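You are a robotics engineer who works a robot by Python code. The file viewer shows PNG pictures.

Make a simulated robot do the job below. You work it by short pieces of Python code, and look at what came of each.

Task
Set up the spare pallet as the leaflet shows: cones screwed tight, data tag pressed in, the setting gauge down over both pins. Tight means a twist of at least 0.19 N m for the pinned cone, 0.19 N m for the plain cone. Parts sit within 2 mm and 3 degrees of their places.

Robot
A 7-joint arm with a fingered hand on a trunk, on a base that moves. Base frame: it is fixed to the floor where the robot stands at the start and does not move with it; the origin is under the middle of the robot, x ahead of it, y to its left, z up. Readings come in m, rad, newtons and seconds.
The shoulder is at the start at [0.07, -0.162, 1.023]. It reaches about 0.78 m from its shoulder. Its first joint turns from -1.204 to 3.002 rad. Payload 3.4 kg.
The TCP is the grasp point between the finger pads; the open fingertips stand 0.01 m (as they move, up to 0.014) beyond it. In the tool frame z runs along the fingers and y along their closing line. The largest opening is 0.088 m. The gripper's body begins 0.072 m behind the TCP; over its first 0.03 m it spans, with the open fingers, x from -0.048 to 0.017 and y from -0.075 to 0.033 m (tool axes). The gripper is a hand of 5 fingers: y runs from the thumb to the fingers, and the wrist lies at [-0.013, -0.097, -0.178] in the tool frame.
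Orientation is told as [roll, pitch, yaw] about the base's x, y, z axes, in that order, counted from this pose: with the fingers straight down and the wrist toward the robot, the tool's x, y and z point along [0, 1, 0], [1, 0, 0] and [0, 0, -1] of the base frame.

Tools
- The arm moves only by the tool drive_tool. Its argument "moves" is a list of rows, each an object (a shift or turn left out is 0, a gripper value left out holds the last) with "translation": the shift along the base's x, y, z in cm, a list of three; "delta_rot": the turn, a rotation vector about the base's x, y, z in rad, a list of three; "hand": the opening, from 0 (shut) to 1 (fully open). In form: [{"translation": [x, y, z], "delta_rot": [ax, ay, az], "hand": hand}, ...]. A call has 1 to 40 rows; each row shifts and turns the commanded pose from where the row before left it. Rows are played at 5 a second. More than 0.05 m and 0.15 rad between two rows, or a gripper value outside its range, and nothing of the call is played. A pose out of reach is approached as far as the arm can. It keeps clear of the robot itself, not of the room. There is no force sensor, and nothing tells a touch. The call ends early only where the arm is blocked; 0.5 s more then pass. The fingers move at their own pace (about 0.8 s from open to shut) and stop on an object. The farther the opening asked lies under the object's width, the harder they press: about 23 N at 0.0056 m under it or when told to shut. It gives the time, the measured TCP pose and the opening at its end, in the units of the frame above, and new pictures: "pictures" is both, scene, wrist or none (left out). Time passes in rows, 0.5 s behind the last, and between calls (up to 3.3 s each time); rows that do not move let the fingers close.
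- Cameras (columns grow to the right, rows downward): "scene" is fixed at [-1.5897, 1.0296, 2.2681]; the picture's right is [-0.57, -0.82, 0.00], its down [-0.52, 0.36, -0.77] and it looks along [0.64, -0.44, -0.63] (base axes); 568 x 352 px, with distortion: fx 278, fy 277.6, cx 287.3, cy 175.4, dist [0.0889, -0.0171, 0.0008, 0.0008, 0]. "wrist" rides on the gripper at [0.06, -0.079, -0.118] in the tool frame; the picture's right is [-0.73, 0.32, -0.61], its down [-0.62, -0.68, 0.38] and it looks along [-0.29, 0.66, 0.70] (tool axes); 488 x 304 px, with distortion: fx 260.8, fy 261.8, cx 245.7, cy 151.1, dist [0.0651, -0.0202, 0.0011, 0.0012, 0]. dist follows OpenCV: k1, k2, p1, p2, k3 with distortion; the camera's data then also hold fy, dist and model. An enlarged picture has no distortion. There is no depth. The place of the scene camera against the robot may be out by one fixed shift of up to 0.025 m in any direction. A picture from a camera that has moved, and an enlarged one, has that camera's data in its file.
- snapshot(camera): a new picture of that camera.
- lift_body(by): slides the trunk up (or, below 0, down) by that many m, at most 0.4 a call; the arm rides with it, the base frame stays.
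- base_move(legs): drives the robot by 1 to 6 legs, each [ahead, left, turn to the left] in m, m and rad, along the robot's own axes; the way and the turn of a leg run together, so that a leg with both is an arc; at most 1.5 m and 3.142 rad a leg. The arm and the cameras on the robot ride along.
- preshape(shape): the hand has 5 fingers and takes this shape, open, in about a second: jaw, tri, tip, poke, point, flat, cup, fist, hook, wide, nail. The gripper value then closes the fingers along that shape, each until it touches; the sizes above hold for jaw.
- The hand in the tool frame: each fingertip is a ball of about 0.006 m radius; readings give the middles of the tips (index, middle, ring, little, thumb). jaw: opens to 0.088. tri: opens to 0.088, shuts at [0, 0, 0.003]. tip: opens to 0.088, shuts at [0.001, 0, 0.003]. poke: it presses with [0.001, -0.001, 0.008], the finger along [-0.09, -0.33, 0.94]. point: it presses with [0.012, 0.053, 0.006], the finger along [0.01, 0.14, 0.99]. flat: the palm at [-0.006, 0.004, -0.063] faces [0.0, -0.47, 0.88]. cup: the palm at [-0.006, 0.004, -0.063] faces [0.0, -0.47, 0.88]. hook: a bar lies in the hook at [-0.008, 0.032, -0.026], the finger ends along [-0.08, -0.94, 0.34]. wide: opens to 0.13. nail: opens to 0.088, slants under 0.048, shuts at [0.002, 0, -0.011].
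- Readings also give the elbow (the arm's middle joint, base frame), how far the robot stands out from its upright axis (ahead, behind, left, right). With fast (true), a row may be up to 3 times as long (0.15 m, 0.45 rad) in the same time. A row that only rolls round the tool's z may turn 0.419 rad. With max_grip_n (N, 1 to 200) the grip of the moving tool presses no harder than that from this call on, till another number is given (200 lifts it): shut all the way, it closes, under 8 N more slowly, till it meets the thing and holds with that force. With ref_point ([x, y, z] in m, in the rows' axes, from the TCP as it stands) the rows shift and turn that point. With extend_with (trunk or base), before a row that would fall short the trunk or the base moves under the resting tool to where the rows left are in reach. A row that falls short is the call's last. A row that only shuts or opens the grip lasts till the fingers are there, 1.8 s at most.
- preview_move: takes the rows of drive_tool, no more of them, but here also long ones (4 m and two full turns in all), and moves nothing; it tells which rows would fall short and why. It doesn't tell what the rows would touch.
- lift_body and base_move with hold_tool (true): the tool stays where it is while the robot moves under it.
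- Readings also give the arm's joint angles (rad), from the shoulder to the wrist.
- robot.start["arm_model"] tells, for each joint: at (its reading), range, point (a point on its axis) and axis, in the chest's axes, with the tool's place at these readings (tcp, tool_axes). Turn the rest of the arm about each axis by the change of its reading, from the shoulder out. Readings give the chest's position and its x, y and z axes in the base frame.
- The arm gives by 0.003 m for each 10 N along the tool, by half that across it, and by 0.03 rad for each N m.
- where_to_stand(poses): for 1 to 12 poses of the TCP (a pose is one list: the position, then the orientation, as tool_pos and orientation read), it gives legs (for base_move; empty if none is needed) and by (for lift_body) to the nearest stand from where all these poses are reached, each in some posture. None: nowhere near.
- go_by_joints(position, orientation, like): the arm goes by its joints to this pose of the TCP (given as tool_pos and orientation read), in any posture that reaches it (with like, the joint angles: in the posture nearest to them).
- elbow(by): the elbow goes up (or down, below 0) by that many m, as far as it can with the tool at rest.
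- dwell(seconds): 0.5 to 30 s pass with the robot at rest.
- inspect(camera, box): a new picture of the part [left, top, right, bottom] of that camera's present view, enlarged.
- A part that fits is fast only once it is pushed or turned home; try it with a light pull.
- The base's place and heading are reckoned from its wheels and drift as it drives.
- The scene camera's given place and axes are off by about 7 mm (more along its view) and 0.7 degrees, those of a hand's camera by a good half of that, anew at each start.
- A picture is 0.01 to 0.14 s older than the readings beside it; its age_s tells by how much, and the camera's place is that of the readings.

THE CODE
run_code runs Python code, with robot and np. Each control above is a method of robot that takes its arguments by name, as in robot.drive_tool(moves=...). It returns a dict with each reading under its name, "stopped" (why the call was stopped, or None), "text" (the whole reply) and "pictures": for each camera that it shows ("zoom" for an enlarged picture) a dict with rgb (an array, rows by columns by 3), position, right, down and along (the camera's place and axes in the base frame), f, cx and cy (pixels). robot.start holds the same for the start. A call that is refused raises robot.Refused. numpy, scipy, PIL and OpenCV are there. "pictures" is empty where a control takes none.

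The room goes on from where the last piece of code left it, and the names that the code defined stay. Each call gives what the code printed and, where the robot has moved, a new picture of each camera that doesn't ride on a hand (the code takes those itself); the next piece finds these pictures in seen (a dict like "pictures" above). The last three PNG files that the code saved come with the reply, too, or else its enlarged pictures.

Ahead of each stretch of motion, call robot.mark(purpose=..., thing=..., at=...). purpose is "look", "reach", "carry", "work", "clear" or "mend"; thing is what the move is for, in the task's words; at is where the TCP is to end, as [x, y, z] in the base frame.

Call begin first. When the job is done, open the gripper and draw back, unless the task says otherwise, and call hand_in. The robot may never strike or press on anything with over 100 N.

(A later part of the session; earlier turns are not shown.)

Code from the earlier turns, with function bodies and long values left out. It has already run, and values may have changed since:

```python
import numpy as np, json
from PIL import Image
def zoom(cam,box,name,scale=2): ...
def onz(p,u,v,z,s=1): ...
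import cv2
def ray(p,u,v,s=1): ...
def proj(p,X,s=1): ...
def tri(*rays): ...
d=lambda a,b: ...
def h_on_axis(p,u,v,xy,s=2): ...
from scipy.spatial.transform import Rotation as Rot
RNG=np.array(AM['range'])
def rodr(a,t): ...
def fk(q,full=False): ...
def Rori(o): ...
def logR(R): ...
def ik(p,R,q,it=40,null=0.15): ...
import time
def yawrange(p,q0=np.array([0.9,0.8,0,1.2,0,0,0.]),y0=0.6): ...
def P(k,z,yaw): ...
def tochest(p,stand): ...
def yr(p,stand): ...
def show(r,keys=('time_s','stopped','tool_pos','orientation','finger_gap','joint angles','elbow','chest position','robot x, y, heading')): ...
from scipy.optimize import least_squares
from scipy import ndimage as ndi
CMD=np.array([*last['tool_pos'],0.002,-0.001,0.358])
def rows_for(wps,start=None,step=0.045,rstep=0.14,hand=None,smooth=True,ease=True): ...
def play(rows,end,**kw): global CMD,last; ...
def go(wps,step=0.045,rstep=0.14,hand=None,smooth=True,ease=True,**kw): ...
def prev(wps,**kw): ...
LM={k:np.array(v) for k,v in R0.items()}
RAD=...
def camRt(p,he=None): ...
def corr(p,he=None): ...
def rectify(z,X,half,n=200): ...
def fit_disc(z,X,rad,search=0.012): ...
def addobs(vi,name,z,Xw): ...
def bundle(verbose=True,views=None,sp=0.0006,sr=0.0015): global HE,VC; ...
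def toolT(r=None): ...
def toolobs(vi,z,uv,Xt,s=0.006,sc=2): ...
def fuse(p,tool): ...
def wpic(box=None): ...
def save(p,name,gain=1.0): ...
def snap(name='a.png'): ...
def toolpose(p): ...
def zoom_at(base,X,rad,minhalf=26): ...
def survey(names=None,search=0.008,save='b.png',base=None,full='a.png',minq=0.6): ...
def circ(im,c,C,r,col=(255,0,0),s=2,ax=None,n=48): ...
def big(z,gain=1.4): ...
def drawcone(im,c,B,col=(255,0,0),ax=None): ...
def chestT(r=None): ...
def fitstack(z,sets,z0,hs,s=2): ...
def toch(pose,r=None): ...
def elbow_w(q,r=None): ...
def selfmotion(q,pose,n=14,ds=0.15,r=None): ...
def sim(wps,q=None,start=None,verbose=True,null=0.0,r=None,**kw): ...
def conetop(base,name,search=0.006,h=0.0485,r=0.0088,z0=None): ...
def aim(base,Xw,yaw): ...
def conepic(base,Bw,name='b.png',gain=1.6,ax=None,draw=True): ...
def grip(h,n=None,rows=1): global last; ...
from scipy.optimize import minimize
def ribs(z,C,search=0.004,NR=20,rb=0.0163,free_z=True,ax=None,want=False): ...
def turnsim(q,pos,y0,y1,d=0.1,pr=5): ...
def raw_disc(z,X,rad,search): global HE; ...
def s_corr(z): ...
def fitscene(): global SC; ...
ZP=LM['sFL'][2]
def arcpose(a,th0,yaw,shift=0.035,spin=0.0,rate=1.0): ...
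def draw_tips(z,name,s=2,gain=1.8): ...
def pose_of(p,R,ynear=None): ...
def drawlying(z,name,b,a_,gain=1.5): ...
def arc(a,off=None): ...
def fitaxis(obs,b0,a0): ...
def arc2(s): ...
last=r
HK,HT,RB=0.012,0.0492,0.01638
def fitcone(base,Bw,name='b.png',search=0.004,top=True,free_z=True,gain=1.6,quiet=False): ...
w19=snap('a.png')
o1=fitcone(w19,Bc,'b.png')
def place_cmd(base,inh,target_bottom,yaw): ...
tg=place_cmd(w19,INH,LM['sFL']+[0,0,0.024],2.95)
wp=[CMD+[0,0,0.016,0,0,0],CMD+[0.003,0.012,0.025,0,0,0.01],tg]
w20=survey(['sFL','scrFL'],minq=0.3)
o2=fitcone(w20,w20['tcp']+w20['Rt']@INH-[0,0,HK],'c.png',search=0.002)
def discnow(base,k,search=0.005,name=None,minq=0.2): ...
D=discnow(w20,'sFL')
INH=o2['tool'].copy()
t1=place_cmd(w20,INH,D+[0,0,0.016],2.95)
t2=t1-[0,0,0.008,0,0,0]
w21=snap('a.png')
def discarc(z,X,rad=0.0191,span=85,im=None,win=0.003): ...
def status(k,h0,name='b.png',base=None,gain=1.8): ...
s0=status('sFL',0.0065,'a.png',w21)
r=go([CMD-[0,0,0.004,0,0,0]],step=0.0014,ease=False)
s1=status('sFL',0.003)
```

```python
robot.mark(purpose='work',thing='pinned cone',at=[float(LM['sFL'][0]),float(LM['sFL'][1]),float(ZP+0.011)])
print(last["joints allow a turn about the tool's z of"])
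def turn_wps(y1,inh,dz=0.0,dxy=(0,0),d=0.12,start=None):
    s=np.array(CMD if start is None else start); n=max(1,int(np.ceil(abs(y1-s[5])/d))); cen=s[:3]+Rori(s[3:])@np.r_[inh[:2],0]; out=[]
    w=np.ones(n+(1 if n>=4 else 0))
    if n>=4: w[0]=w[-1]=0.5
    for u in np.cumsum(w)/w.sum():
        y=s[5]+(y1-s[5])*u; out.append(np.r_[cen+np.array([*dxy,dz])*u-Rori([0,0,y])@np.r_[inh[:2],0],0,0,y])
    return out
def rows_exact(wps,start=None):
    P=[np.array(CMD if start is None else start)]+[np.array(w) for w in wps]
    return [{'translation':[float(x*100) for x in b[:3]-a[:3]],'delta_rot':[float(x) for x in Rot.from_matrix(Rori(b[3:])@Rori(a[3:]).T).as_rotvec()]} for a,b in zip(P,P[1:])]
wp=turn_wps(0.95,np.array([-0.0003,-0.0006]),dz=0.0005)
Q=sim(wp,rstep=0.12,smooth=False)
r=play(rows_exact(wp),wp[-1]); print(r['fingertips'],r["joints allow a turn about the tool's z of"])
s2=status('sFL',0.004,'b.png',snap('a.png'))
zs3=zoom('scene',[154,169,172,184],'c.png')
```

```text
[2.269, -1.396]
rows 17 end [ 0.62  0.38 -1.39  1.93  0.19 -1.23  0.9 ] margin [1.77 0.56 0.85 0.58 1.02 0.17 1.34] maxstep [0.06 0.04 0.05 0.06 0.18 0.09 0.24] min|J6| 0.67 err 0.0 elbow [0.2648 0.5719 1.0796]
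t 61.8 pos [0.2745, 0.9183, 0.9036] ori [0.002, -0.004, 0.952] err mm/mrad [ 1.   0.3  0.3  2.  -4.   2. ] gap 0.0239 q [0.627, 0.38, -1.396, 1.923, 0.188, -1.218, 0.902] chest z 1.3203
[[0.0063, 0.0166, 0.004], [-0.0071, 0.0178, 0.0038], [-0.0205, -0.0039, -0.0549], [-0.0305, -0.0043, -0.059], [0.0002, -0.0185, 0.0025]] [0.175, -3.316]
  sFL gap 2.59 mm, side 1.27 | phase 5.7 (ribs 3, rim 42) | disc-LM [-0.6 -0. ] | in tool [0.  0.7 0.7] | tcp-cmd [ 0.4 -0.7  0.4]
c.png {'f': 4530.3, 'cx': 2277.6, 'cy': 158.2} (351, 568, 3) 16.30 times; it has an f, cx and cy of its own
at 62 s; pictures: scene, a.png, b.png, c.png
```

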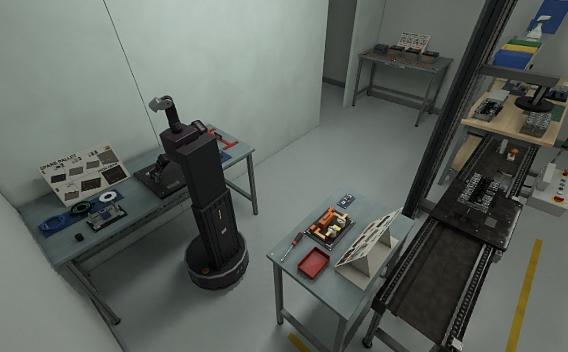

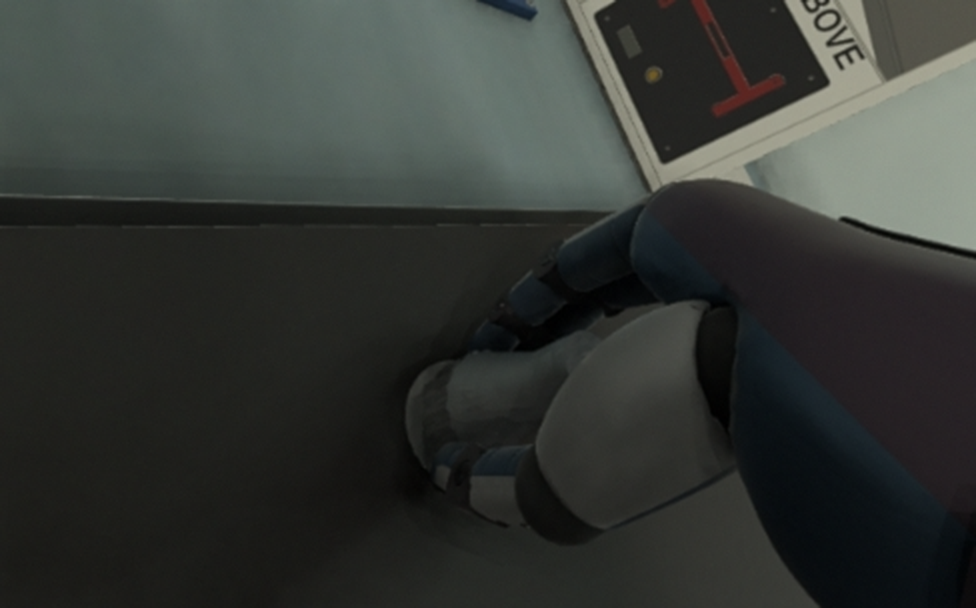

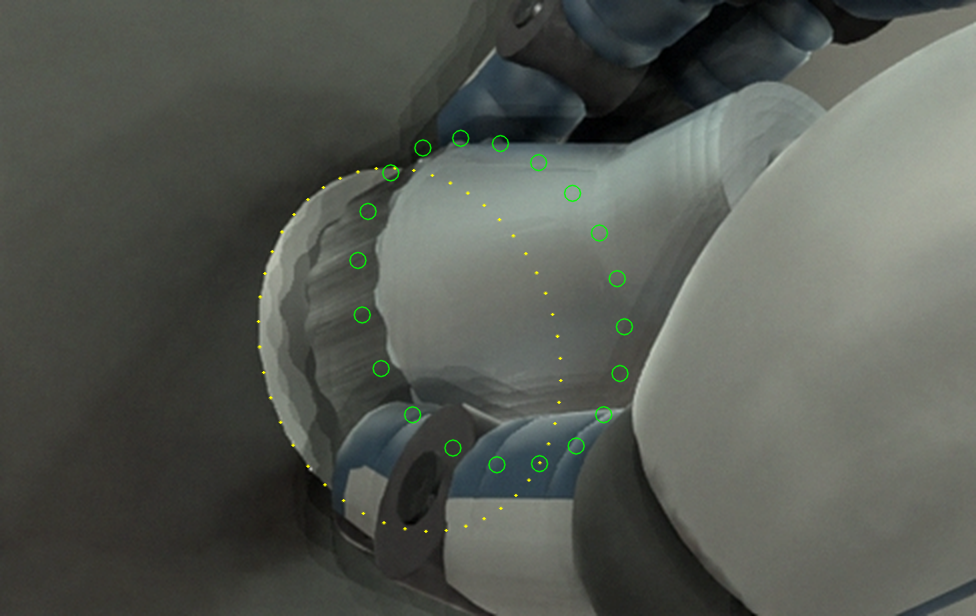

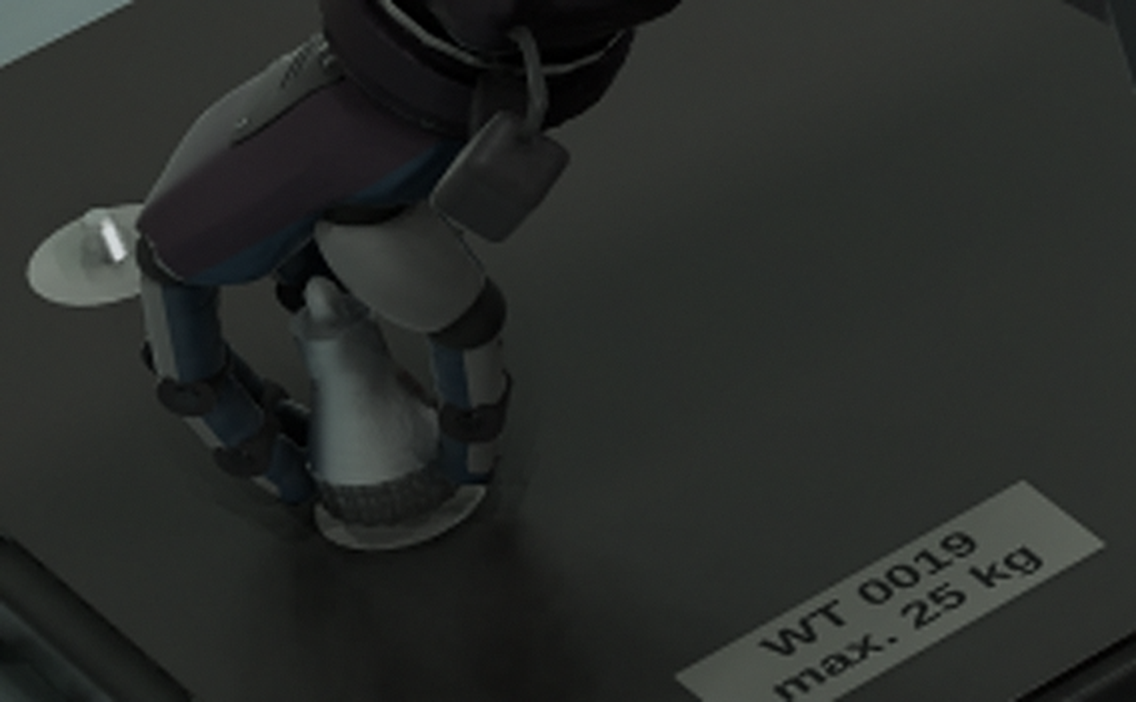

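```python
def scallop(z,D,hr,NR=20,lat=0.0008,span=62,im=None):
    c=corr(z); g_=np.log(cv2.GaussianBlur(z['rgb'].astype(np.float32).mean(2),(0,0),0.7)+8)
    az=np.arctan2(*(c['position']-D)[[1,0]]); t=az+np.radians(np.linspace(-span*0.62,span*1.25,130)); side=np.array([-np.sin(az),np.cos(az),0])
    er=np.c_[np.cos(t),np.sin(t),0*t]
    def samp(P):
        d=P-c['position']; dz=d@c['along']; return ndi.map_coordinates(g_,[c['cy']+c['f']*(d@c['down'])/dz,c['cx']+c['f']*(d@c['right'])/dz],order=1,mode='nearest')
    def curve(h,ph,l,hh): 
        u=np.abs(((t-ph)*NR/(2*np.pi)+0.5)%1-0.5)*2; r_=0.01685-0.00085*(0.5*u+0.5*(1-np.cos(np.pi*u))/2)
        return D+side*l+[0,0,h+hh]+r_[:,None]*er
    def sc(h,ph,l):
        P=curve(h,ph,l,HK); a=samp(P-er*0.00028)-samp(P+er*0.00028)
        P=curve(h,ph,l,0); b=np.abs(samp(P-er*0.00028)-samp(P+er*0.00028))
        return np.tanh(np.clip(a,-0.1,None)/0.35).mean()+0.7*np.tanh(b/0.35).mean()
    best=max((sc(h,ph,l),h,ph,l) for h in np.arange(hr[0],hr[1],0.0003) for ph in np.arange(0,2*np.pi/NR,0.052) for l in(-lat/2,0,lat/2))
    o=minimize(lambda x:-sc(best[1]+x[0]*1e-3,best[2]+x[1]*0.05,best[3]+x[2]*1e-3)+0.02*(best[3]*1e3+x[2])**2,np.zeros(3),method='Nelder-Mead',options={'initial_simplex':np.vstack([np.zeros(3),np.diag([.2,.4,.2])]),'xatol':5e-3,'fatol':1e-4})
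    h,ph,l=best[1]+o.x[0]*1e-3,best[2]+o.x[1]*0.05,best[3]+o.x[2]*1e-3
    if im is not None:
        for hh in(0,HK):
            for P_ in curve(h,ph,l,hh)[::2]: uv=proj(c,P_,2); cv2.circle(im,(int(uv[0]*16),int(uv[1]*16)),14,(0,255,0),-1,cv2.LINE_AA,4)
    return h,ph%(2*np.pi/NR),l,-o.fun
def status(k,hr=(-0.0015,0.007),name='b.png',base=None,gain=1.8,z=None,cmd=None):
    if z is None: base=base or snap(None); z=zoom_at(base,LM[k]+[0,0,0.012],0.022)
    cmd=CMD if cmd is None else cmd; im=big(z,gain)
    D,nd=discarc(z,LM[k],im=im)
    if D is None: D=LM[k].copy()
    h,ph,l,q=scallop(z,D,hr,im=im); tool=z['Rt'].T@(D+[0,0,h+HK]-z['tcp'])
    print('  %s gap %.2f side %.2f | phase %.1f (q %.2f, rim %d) | disc-LM %s | in tool %s | tcp-cmd %s'%(k,h*1000,l*1000,np.degrees(ph),q,nd,np.round((D-LM[k])[:2]*1000,1),np.round(tool*1000,1),np.round((z['tcp']-cmd[:3])*1000,1)))
    if name: Image.fromarray(im).save(name)
    return {'h':h,'ph':ph,'D':D,'tool':tool,'z':z,'q':q}
t=time.time()
status('sFL',name=None,z=s0['z']);status('sFL',name='a.png',z=s1['z']);status('sFL',name='b.png',z=s2['z']); print(time.time()-t)
def cleanrange(q,pos,y0,dz=0,ratio=2.6,mar=0.06,d=0.1,cRc=None):
    c,Rc=cRc or chestT(); c=c+[0,0,dz]; out=[];ends=[]
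    for sg in(-1,1):
        qq=q.copy(); y=y0
        for i in range(60):
            q2,e=ik(Rc.T@(np.array(pos)-c),Rc.T@Rori([0,0,y+sg*d]),qq,5,null=0)
            if e>5e-4 or np.abs(q2-qq).max()>ratio*d or np.minimum(q2-RNG[:,0],RNG[:,1]-q2).min()<mar or q2[3]<0.6:break
            qq=q2;y+=sg*d
        out.append(round(y,1)); ends.append(qq)
    return out,ends
def explore(k,y0,dzs,q0,cRc=None):
    pos=LM[k]+[0,0,0.013]; c,Rc=cRc or chestT()
    for dz in dzs:
        fake={'chest position':c+[0,0,dz],'chest axes':Rc.T}; q,e=ik(*toch([*pos,0,0,y0],fake),np.array(q0,float),60,null=0.05)
        if e>1e-3: print(dz,'no ik'); continue
        res=[]
        for qs in selfmotion(q,[*pos,0,0,y0],9,0.25,fake):
            rg,en=cleanrange(qs,pos,y0,dz,cRc=(c,Rc)); res.append((float(round(rg[1]-rg[0],1)),[float(x) for x in rg],float(elbow_w(qs,fake)[2].round(2)),np.round(qs,2).tolist()))
        res.sort(reverse=True); print(k,'dz',dz,res[:2])
explore('sFL',0.95,(-0.1,0,0.06,0.12),last['joint angles'])
```

```text
  sFL gap 5.43 side 0.20 | phase 6.3 (q 0.67, rim 43) | disc-LM [-0.6 -0.3] | in tool [-0.5 -0.3 -0.8] | tcp-cmd [ 0.7 -2.   1.7]
  sFL gap 5.33 side 0.22 | phase 6.0 (q 0.68, rim 42) | disc-LM [-0.4 -0.2] | in tool [-0.3 -0.6 -1.8] | tcp-cmd [ 0.6 -1.7  0.6]
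  sFL gap 5.02 side 0.13 | phase 16.3 (q 0.67, rim 42) | disc-LM [-0.6 -0. ] | in tool [-1.  -0.1 -1.7] | tcp-cmd [ 0.4 -0.7  0.4]
1.607447862625122
sFL dz -0.1 [(2.3, [0.9, 3.2], 1.08, [1.09, 0.4, -1.63, 2.16, 0.46, -1.38, 1.22]), (1.4, [0.6, 2.0], 1.24, [1.71, 0.15, -2.29, 2.16, 0.48, -1.02, 1.94])]
sFL dz 0 [(2.4, [0.8, 3.2], 1.09, [0.66, 0.39, -1.43, 1.92, 0.19, -1.21, 0.94]), (2.3, [0.8, 3.1], 1.07, [0.53, 0.36, -1.28, 1.92, 0.17, -1.24, 0.79])]
sFL dz 0.06 [(3.0, [0.5, 3.5], 1.25, [1.21, 0.14, -2.33, 1.72, 0.15, -0.93, 1.87]), (2.9, [-0.1, 2.8], 1.08, [0.12, 0.15, -0.83, 1.72, 0.02, -1.07, 0.29])]
sFL dz 0.12 [(3.0, [-0.2, 2.8], 1.14, [0.19, 0.18, -0.97, 1.47, -0.01, -0.84, 0.45]), (2.7, [0.1, 2.8], 1.13, [0.11, 0.11, -0.82, 1.47, -0.01, -0.84, 0.28])]
at 62 s; pictures: a.png, b.png
```

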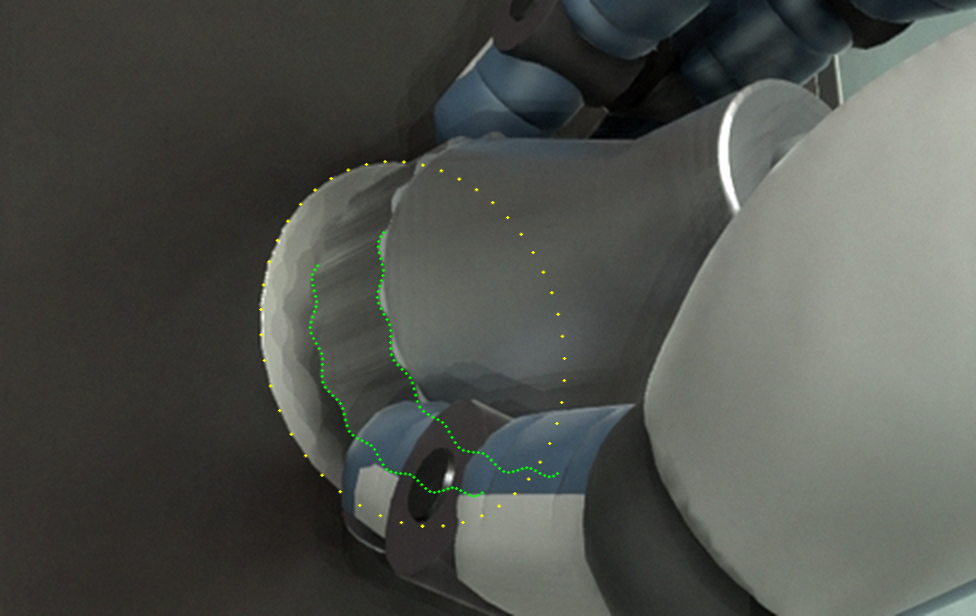

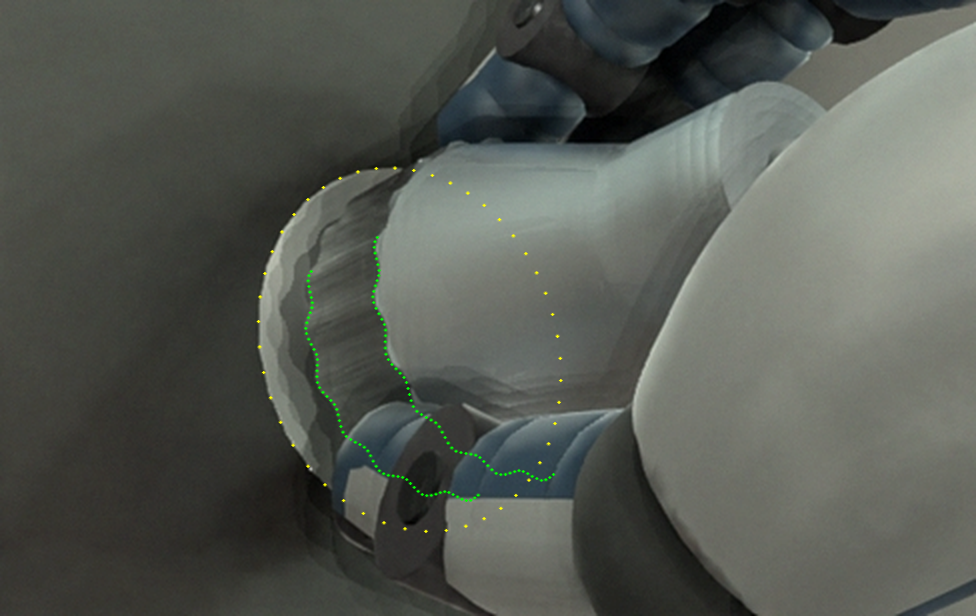

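```python
import inspect as _i
_src=scallop
def scallop(z,D,hr,NR=20,lat=0.0008,im=None,a0=-80,a1=12):
    c=corr(z); g_=np.log(cv2.GaussianBlur(z['rgb'].astype(np.float32).mean(2),(0,0),0.7)+8)
    az=np.arctan2(*(c['position']-D)[[1,0]]); t=az+np.radians(np.linspace(a0,a1,130)); side=np.array([-np.sin(az),np.cos(az),0])
    er=np.c_[np.cos(t),np.sin(t),0*t]
    def samp(P):
        d=P-c['position']; dz=d@c['along']; return ndi.map_coordinates(g_,[c['cy']+c['f']*(d@c['down'])/dz,c['cx']+c['f']*(d@c['right'])/dz],order=1,mode='nearest')
    def curve(h,ph,l,hh): 
        u=np.abs(((t-ph)*NR/(2*np.pi)+0.5)%1-0.5)*2; r_=0.01685-0.00085*(0.5*u+0.5*(1-np.cos(np.pi*u))/2)
        return D+side*l+[0,0,h+hh]+r_[:,None]*er
    def sc(h,ph,l):
        P=curve(h,ph,l,HK); a=samp(P-er*0.00028)-samp(P+er*0.00028)
        P=curve(h,ph,l,0); b=np.abs(samp(P-er*0.00028)-samp(P+er*0.00028))
        return np.tanh(np.clip(a,-0.1,None)/0.35).mean()+0.7*np.tanh(b/0.35).mean()
    best=max((sc(h,ph,l),h,ph,l) for h in np.arange(hr[0],hr[1],0.0003) for ph in np.arange(0,2*np.pi/NR,0.052) for l in(-lat/2,0,lat/2))
    o=minimize(lambda x:-sc(best[1]+x[0]*1e-3,best[2]+x[1]*0.05,best[3]+x[2]*1e-3)+0.05*(best[3]*1e3+x[2])**2,np.zeros(3),method='Nelder-Mead',options={'initial_simplex':np.vstack([np.zeros(3),np.diag([.2,.4,.2])]),'xatol':5e-3,'fatol':1e-4})
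    h,ph,l=best[1]+o.x[0]*1e-3,best[2]+o.x[1]*0.05,best[3]+o.x[2]*1e-3
    if im is not None:
        for hh in(0,HK):
            for P_ in curve(h,ph,l,hh)[::3]: uv=proj(c,P_,2); cv2.circle(im,(int(uv[0]*16),int(uv[1]*16)),14,(0,255,0),-1,cv2.LINE_AA,4)
    return h,ph%(2*np.pi/NR),l,-o.fun
status('sFL',name=None,z=s1['z']);st=status('sFL',name=None,z=s2['z'])
INH0=np.array([-0.0003,-0.0005]); CEN=CMD[:2]+(Rori(CMD[3:])@np.r_[INH0,0])[:2]; print('CEN-LM',(CEN-LM['sFL'][:2])*1000)
PITCH=0.00125; ZOFF=-0.0013
def stroke(k,gap,yhi,ylo,n=12,d=0.135,dback=0.148,press=0.0005,openh=0.52,cen=None):
    cen=CEN if cen is None else cen
    zg=LM[k][2]+max(gap,0)+HK-0.0016-ZOFF
    top=np.r_[cen-(Rori([0,0,yhi])@np.r_[INH0,0])[:2],zg,0,0,yhi]
    back=turn_wps(yhi,INH0,dz=zg-CMD[2],dxy=cen-(CMD[:2]+(Rori(CMD[3:])@np.r_[INH0,0])[:2]),d=dback)
    for i,w in enumerate(back[:-1]): w[2]+=0.0015*min(1,(i+1)/2,(len(back)-1-i)/3)
    rows=[{'hand':openh}]+rows_exact(back); 
    drop=min(max(gap,0),PITCH*(yhi-ylo)/(2*np.pi))
    fw=turn_wps(ylo,INH0,dz=-drop-press,d=d,start=back[-1])
    rows+=[{'hand':0.0}]+rows_exact(fw,back[-1])
    return play(rows,fw[-1],max_grip_n=n)
gap=st['h']-0.0002
for i in range(2):
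    r=stroke('sFL',gap,3.1,0.9); print([r['fingertips'][j] for j in(0,1,4)]); st=status('sFL',name='ab'[i]+'.png'); gap=st['h']-0.0002
```

```text
sFL gap 5.43 side -0.07 | phase 6.9 (q 1.06, rim 42) | disc-LM [-0.4 -0.2] | in tool [-0.3 -0.6 -1.9] | tcp-cmd [ 0.6 -1.7  0.6]
  sFL gap 5.05 side 0.02 | phase 16.6 (q 1.21, rim 42) | disc-LM [-0.6 -0. ] | in tool [-1.  -0.1 -1.8] | tcp-cmd [ 0.4 -0.7  0.4]
CEN-LM [-1.739   0.7308]
t 71.3 pos [0.2766, 0.9186, 0.9019] ori [0.004, -0.003, 0.902] err mm/mrad [ 3.1  0.6 -2.1  4.  -3.   2. ] gap 0.0235 q [0.709, 0.38, -1.497, 1.922, 0.183, -1.234, 1.047] chest z 1.3201
[[0.0072, 0.0166, 0.0028], [-0.0074, 0.0156, 0.0042], [-0.0001, -0.0216, 0.003]]
  sFL gap 4.49 side -0.00 | phase 5.2 (q 1.26, rim 42) | disc-LM [-0.5  0.4] | in tool [ 1.  -1.3 -2.7] | tcp-cmd [ 2.7 -0.5 -1.8]
t 81.0 pos [0.2758, 0.9188, 0.9008] ori [0.005, -0.005, 0.902] err mm/mrad [ 2.3  0.8 -2.6  5.  -5.   2. ] gap 0.0235 q [0.745, 0.38, -1.546, 1.916, 0.187, -1.218, 1.094] chest z 1.3216
[[0.0077, 0.0149, 0.0027], [-0.006, 0.0157, 0.0028], [0.0006, -0.0212, 0.0028]]
  sFL gap 4.08 side 0.04 | phase 12.7 (q 1.30, rim 40) | disc-LM [-0.4  0.2] | in tool [-0.7 -1.4 -3.6] | tcp-cmd [ 1.6  0.5 -2.6]
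at 81 s; pictures: scene, a.png, b.png
```

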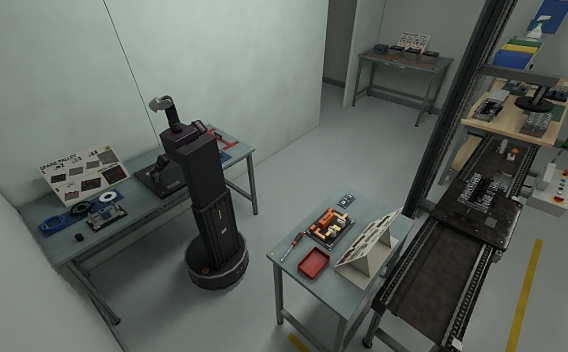

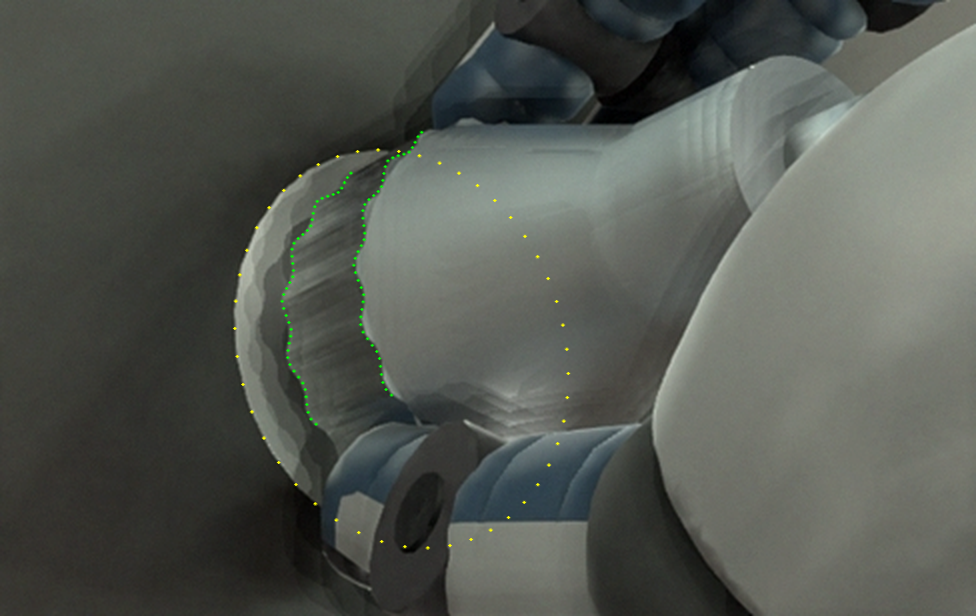

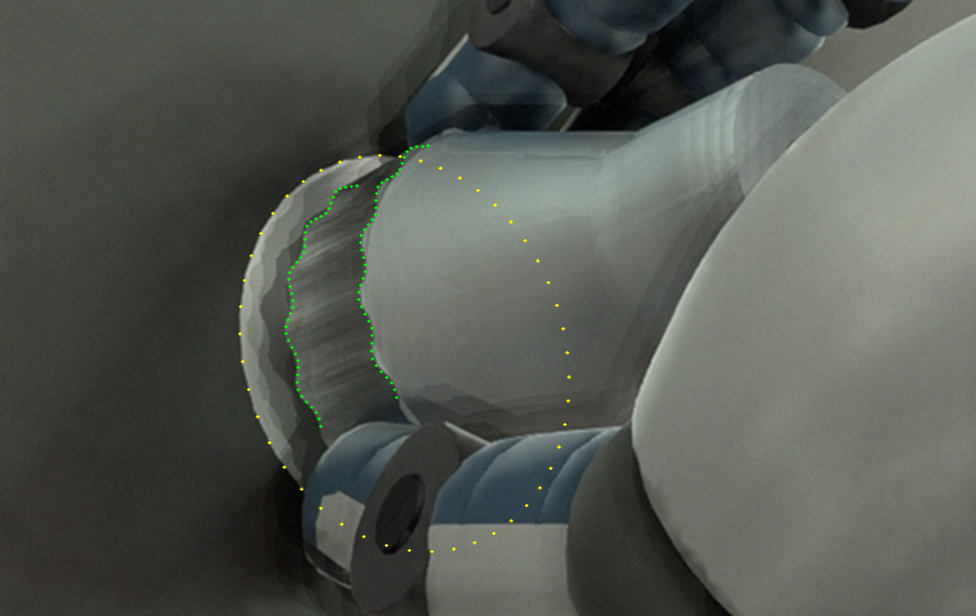

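```python
ZOFF=-0.0021; CEN=CEN+np.array([-0.0004,-0.0003])
hist=[]
for i in range(7):
    r=stroke('sFL',gap,3.13,0.86)
    if r['stopped']: break
    st=status('sFL',hr=(gap-0.0025,gap+0.0012),name='a.png'); hist.append(st); prog=gap-(st['h']-0.0002); gap=st['h']-0.0002
    if prog<0.00015 or gap<0.0009 or abs(st['tool'][2]+0.002)>0.002 or np.linalg.norm(st['tool'][:2])>0.003: break
```

```text
t 90.9 pos [0.2736, 0.917, 0.9007] ori [0.005, 0.002, 0.866] err mm/mrad [ 0.5 -0.7 -3.1  5.   2.   6. ] gap 0.024 q [0.764, 0.372, -1.573, 1.916, 0.183, -1.246, 1.154] chest z 1.3214
  sFL gap 3.80 side 0.01 | phase 9.1 (q 1.27, rim 38) | disc-LM [-1.3 -0.2] | in tool [-0.8 -0.1 -2.8] | tcp-cmd [ 0.2 -0.6 -2.5]
t 101.0 pos [0.2743, 0.9186, 0.8988] ori [0.004, -0.003, 0.868] err mm/mrad [ 1.2  0.9 -4.7  4.  -3.   8. ] gap 0.026 q [0.78, 0.37, -1.599, 1.911, 0.18, -1.236, 1.173] chest z 1.3214
  sFL gap 3.28 side 0.03 | phase 3.5 (q 1.29, rim 38) | disc-LM [-0.3  0. ] | in tool [-0.9 -0.1 -4.1] | tcp-cmd [ 1.1 -0.3 -3.9]
at 101 s; pictures: scene, a.png
```

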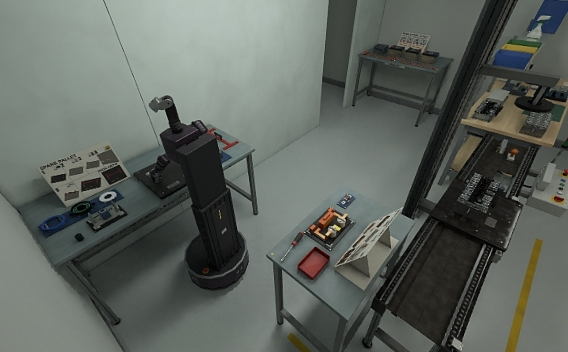

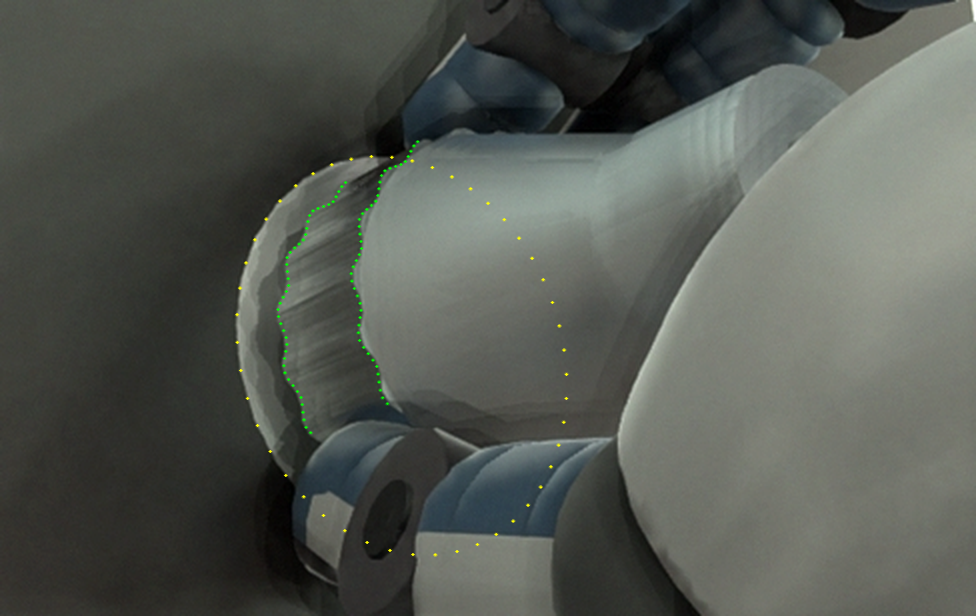

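```python
def rundown(k,yhi,ylo,nmax=8,stop=0.0009):
    global gap,st,ZOFF,CEN
    for i in range(nmax):
        r=stroke(k,gap,yhi,ylo)
        if r['stopped']: break
        st=status(k,hr=(gap-0.002,gap+0.0012),name='a.png'); hist.append(st); prog=gap-(st['h']-0.0002); gap=st['h']-0.0002
        ZOFF+=0.5*(st['tool'][2]+0.0024)
        CEN=CEN+0.25*(st['z']['Rt']@np.r_[st['tool'][:2]-INH0,0])[:2]
        if prog<0.00015 or gap<stop or abs(st['tool'][2]+0.0024)>0.0028 or np.linalg.norm(st['tool'][:2])>0.003: break
    print('ZOFF',ZOFF,'CEN-LM',(CEN-LM[k][:2])*1000)
ZOFF=-0.0033
rundown('sFL',3.13,0.86,6)
```

```text
t 111.2 pos [0.2744, 0.9184, 0.8993] ori [0.003, -0.002, 0.865] err mm/mrad [ 1.3  0.7 -4.9  3.  -2.   5. ] gap 0.0226 q [0.784, 0.368, -1.602, 1.913, 0.18, -1.241, 1.18] chest z 1.3216
  sFL gap 2.76 side -0.05 | phase 14.2 (q 1.33, rim 37) | disc-LM [-1.5  0.3] | in tool [-0.4 -0.5 -3.8] | tcp-cmd [ 0.5  0.  -4.9]
t 121.0 pos [0.2745, 0.9188, 0.8991] ori [0.007, -0.004, 0.864] err mm/mrad [ 1.4  1.1 -5.3  7.  -4.   4. ] gap 0.0236 q [0.796, 0.37, -1.618, 1.915, 0.18, -1.236, 1.201] chest z 1.3206
  sFL gap 2.28 side 0.02 | phase 7.7 (q 1.28, rim 39) | disc-LM [-1.5  0.4] | in tool [-0.7 -0.8 -3.5] | tcp-cmd [ 0.6  0.5 -5.3]
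t 130.6 pos [0.2759, 0.9168, 0.9002] ori [0.004, -0.005, 0.867] err mm/mrad [ 2.7 -0.8 -4.3  4.  -5.   7. ] gap 0.0259 q [0.796, 0.374, -1.618, 1.913, 0.182, -1.23, 1.196] chest z 1.32
  sFL gap 1.99 side 0.04 | phase 9.7 (q 1.24, rim 41) | disc-LM [-0.   0.3] | in tool [ 0.4  0.1 -2.4] | tcp-cmd [ 2.3 -0.9 -4.6]
t 140.4 pos [0.2747, 0.9177, 0.898] ori [0.003, -0.006, 0.867] err mm/mrad [ 1.6 -0.1 -6.2  3.  -6.   7. ] gap 0.0236 q [0.81, 0.368, -1.639, 1.908, 0.18, -1.229, 1.215] chest z 1.3211
  sFL gap 1.55 side 0.05 | phase 7.2 (q 1.21, rim 39) | disc-LM [-0.4  0.7] | in tool [-0.2  0.2 -3.3] | tcp-cmd [ 1.4 -0.4 -5.6]
t 150.1 pos [0.2743, 0.9187, 0.8975] ori [0.002, 0.0, 0.863] err mm/mrad [ 1.1  0.7 -6.8  2.   0.   3. ] gap 0.023 q [0.766, 0.365, -1.588, 1.902, 0.175, -1.241, 1.168] chest z 1.3215
  sFL gap 1.08 side 0.07 | phase 15.0 (q 1.17, rim 38) | disc-LM [-0.2 -0.2] | in tool [-1.3 -0.5 -4. ] | tcp-cmd [ 1.1 -0.2 -6.8]
ZOFF -0.005895895531077776 CEN-LM [-1.8756  0.4916]
at 150 s; pictures: scene, a.png
```

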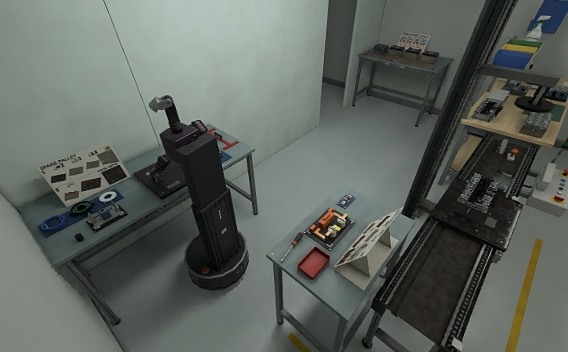

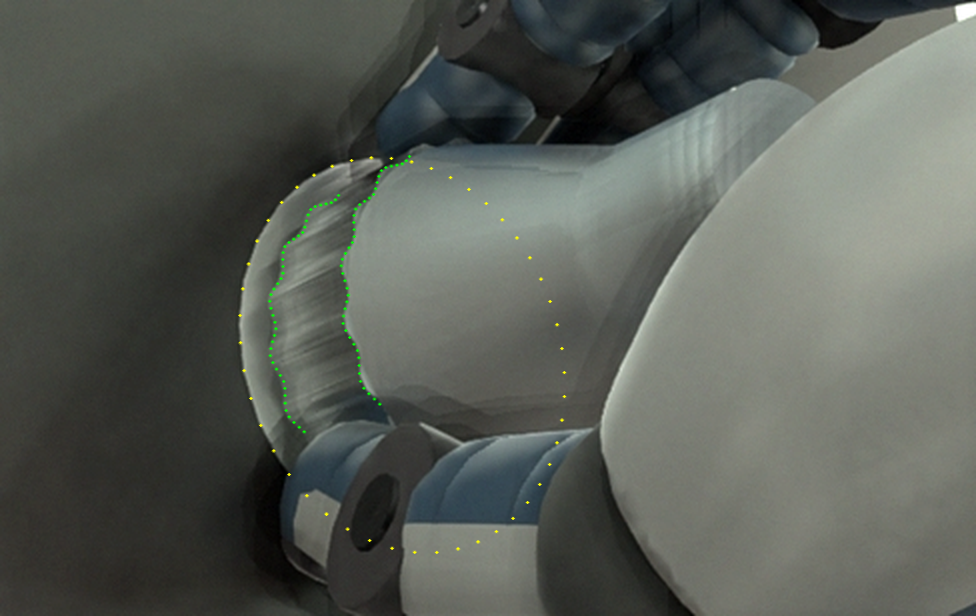

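```python
_play=play
def quant(rows):
    acc=np.zeros(3); out=[]
    for r_ in rows:
        r_=dict(r_)
        if 'translation' in r_:
            acc+=r_['translation']; q_=np.round(acc,2); acc-=q_; r_['translation']=[float(x) for x in q_]
        out.append(r_)
    return out
def play(rows,end,**kw): return _play(quant(rows),end,**kw)
ZOFF=-0.0072
rundown('sFL',3.13,0.86,1)
```

```text
t 160.1 pos [0.2746, 0.9178, 0.899] ori [0.0, -0.001, 0.865] err mm/mrad [ 1.2  0.  -6.9  0.  -1.   5. ] gap 0.0244 q [0.768, 0.37, -1.588, 1.909, 0.175, -1.241, 1.162] chest z 1.3216
  sFL gap 0.79 side 0.06 | phase 12.2 (q 1.04, rim 38) | disc-LM [-0.3  0.4] | in tool [-0.4  0.1 -2.3] | tcp-cmd [ 1.1 -0.4 -7. ]
ZOFF -0.007141094144933493 CEN-LM [-1.7631  0.5767]
at 160 s; pictures: scene, a.png
```

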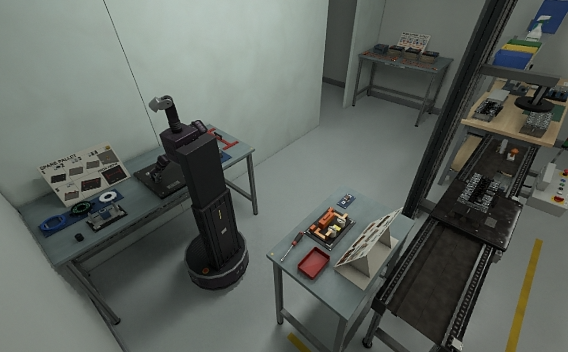

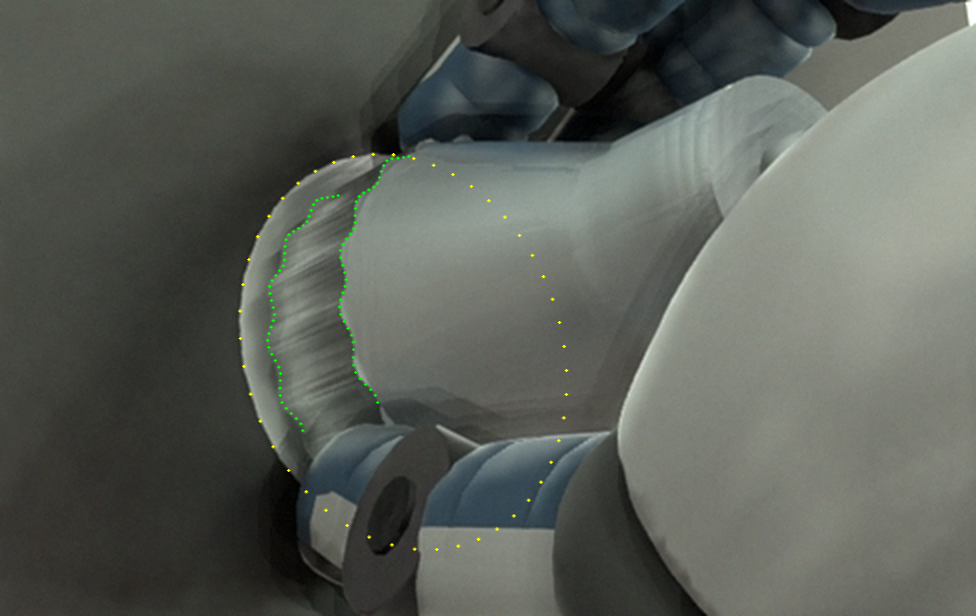

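```python
def regrip(k,gap,yhi,n=12,dback=0.148,openh=0.52,inz=0.0016):
    zg=LM[k][2]+max(gap,0)+HK-inz-ZOFF
    back=turn_wps(yhi,INH0,dz=zg-CMD[2],dxy=CEN-(CMD[:2]+(Rori(CMD[3:])@np.r_[INH0,0])[:2]),d=dback)
    for i,w in enumerate(back[:-1]): w[2]+=0.0015*min(1,(i+1)/2,(len(back)-1-i)/3)
    return play([{'hand':openh}]+rows_exact(back)+[{'hand':0.0}],back[-1],max_grip_n=n)
def look(k,name='a.png',hr=(-0.001,0.002)):
    global st
    st=status(k,hr=hr,name=name); y=toolpose(st['z'])[5]
    print('     in-hand phase %.1f'%np.degrees((st['ph']-y)%(np.pi/10)),'yaw err mrad %.1f'%(((y-CMD[5]+np.pi)%(2*np.pi)-np.pi)*1000),'tips',[last['fingertips'][j] for j in(0,1,4)]); return st
def twist(k,dy,d=0.12,name='a.png',dz=-0.0001):
    wp=turn_wps(CMD[5]-dy,INH0,dz=dz,d=d); r=play(rows_exact(wp),wp[-1]); return look(k,name)
r=regrip('sFL',0.0004,3.13,200); look('sFL','a.png')
twist('sFL',0.785,name='b.png'); twist('sFL',0.47,name='c.png')
```

```text
t 166.2 pos [0.2752, 0.9154, 0.8989] ori [-0.003, -0.001, 3.133] err mm/mrad [ 2.3 -1.6 -7.4 -3.  -1.   3. ] gap 0.0245 q [1.201, 0.065, -1.901, 1.121, 2.056, -1.223, -1.892] chest z 1.3204
  sFL gap 0.78 side 0.01 | phase 11.3 (q 0.93, rim 38) | disc-LM [-0.2 -0.8] | in tool [-0.9  0.  -1.7] | tcp-cmd [ 2.1 -2.  -6.9]
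     in-hand phase 11.8 yaw err mrad 1.9 tips [[0.008, 0.0166, 0.0029], [-0.0082, 0.0179, 0.0022], [0.0009, -0.0193, 0.0019]]
t 168.4 pos [0.2723, 0.9157, 0.8985] ori [0.0, -0.003, 2.351] err mm/mrad [-0.5 -1.7 -7.7  0.  -3.   6. ] gap 0.0203 q [1.264, 0.284, -2.016, 1.504, 1.939, -0.6, -1.101] chest z 1.3195
  sFL gap 0.68 side -0.08 | phase 8.9 (q 0.78, rim 40) | disc-LM [ 0.1 -0.5] | in tool [-2.5 -0.5 -2.5] | tcp-cmd [ 0.3 -2.6 -7.7]
     in-hand phase 0.2 yaw err mrad 5.0 tips [[0.0079, 0.0155, 0.0029], [-0.0073, 0.0176, 0.0048], [-0.0031, -0.0199, 0.0018]]
t 169.9 pos [0.2718, 0.9164, 0.8986] ori [0.0, -0.002, 1.89] err mm/mrad [-1.2 -1.3 -7.5  0.  -2.  15. ] gap 0.0196 q [1.319, 0.321, -2.145, 1.7, 1.112, -0.337, 0.103] chest z 1.3198
  sFL gap 0.55 side -0.02 | phase 7.1 (q 0.83, rim 41) | disc-LM [-0.2 -0.6] | in tool [-2.9 -0.3 -2.3] | tcp-cmd [-0.9 -2.1 -7.5]
     in-hand phase 6.9 yaw err mrad 13.1 tips [[0.0085, 0.014, 0.0035], [-0.0062, 0.019, 0.0034], [-0.0031, -0.0199, 0.0018]]
at 170 s; pictures: scene, a.png, b.png, c.png
```

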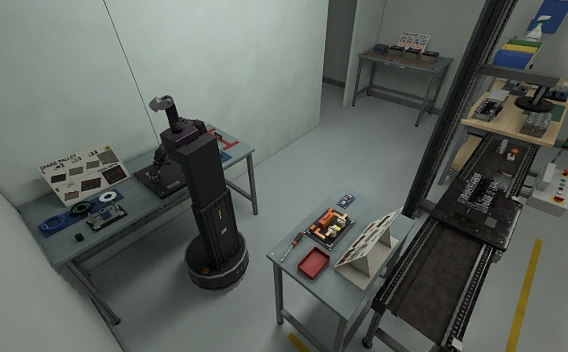

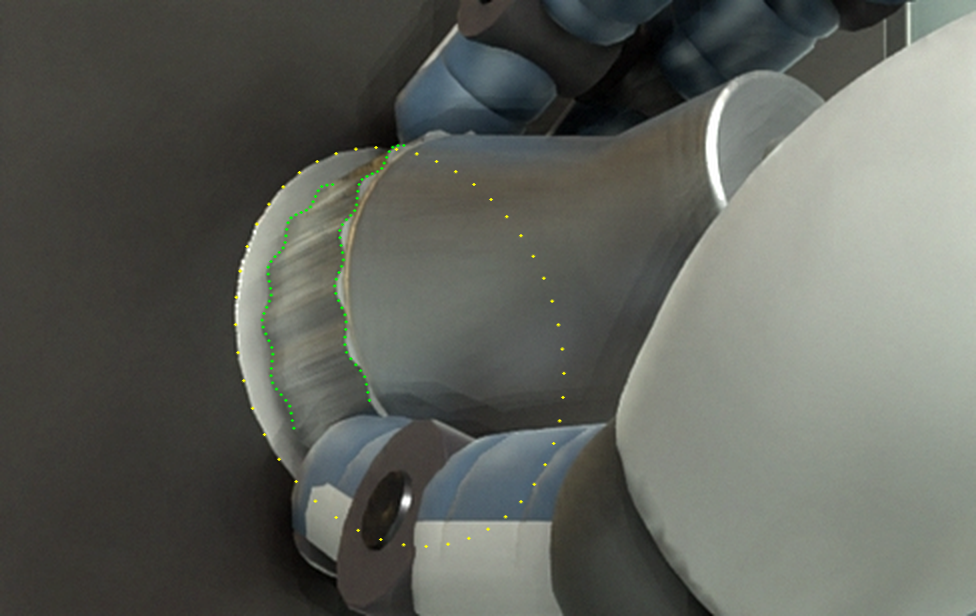

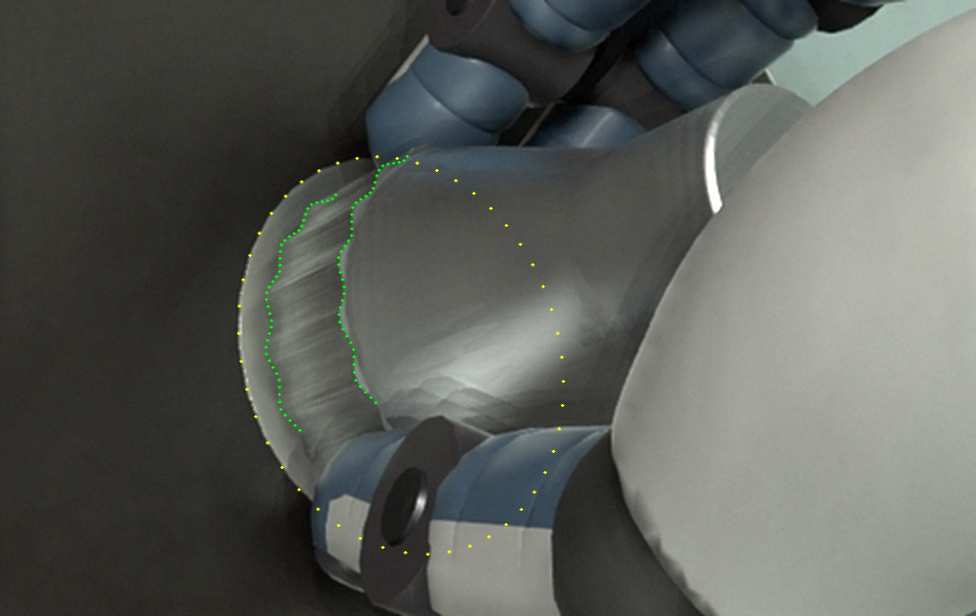

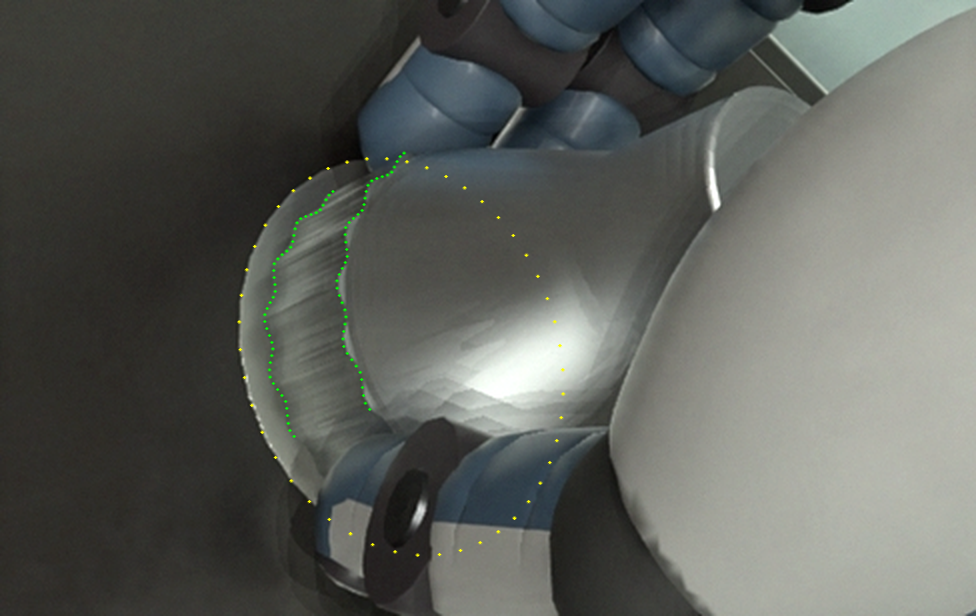

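```python
twist('sFL',0.16,d=0.06,name='a.png',dz=0);
```

```text
t 171.0 pos [0.2672, 0.923, 0.8981] ori [0.005, -0.008, 1.729] err mm/mrad [-5.8  5.3 -8.   5.  -8.  14. ] gap 0.013 q [1.178, 0.386, -1.967, 1.754, 0.843, -0.504, 0.349] chest z 1.3204
  sFL gap 0.48 side 0.08 | phase 6.4 (q 0.73, rim 60) | disc-LM [-1.  -0.5] | in tool [-6.  -7.6 -2.6] | tcp-cmd [-6.   5.  -7.7]
     in-hand phase 15.4 yaw err mrad 13.9 tips [[0.0059, 0.0083, 0.0014], [-0.0047, 0.0111, 0.0012], [0.0125, 0.0094, -0.0088]]
at 171 s; pictures: scene, a.png
```

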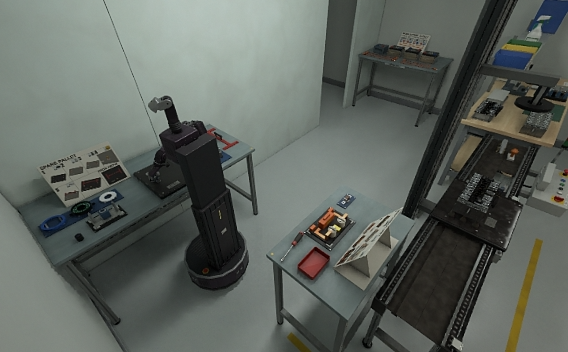

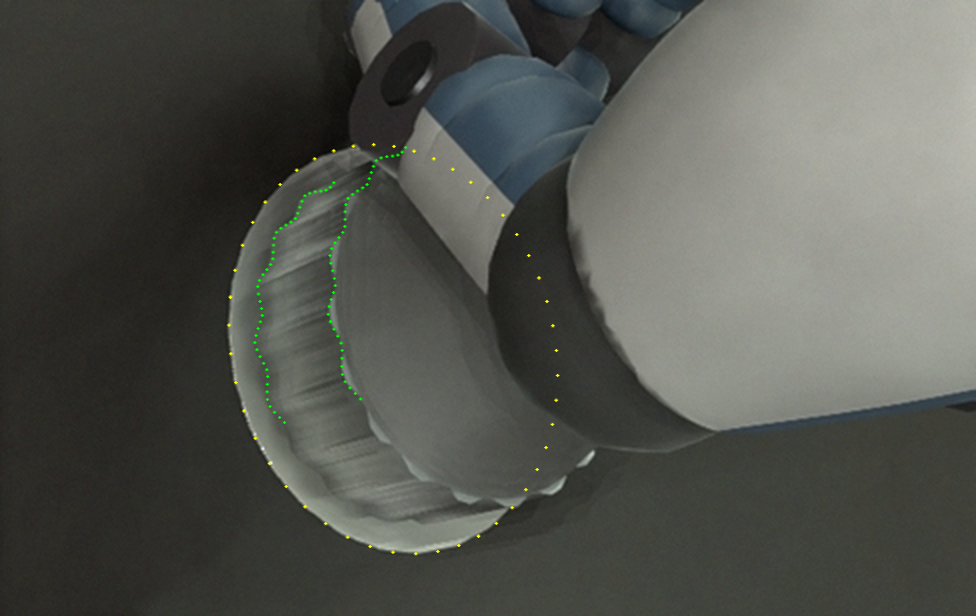

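```python
grip(0.55); look('sFL','a.png'); w=snap('b.png'); zs3=zoom('scene',[154,169,172,184],'c.png')
```

```text
t 172.6 gap 0.0495 pos [0.2741, 0.9163, 0.8987] [0.0, -0.003, 1.72] tips [[0.007, 0.0304, 0.0037], [-0.0072, 0.0297, 0.0022], [-0.0003, -0.0304, 0.0026]] None
  sFL gap 0.70 side -0.01 | phase 6.4 (q 0.82, rim 51) | disc-LM [-0.1  0.3] | in tool [-0.7  0.4 -1.7] | tcp-cmd [ 1.4 -1.2 -6.8]
     in-hand phase 15.9 yaw err mrad 3.9 tips [[0.007, 0.0304, 0.0037], [-0.0072, 0.0297, 0.0022], [-0.0003, -0.0304, 0.0026]]
c.png {'f': 4530.3, 'cx': 2277.6, 'cy': 158.2} (351, 568, 3) 16.30 times; it has an f, cx and cy of its own
at 173 s; pictures: scene, a.png, b.png, c.png
```

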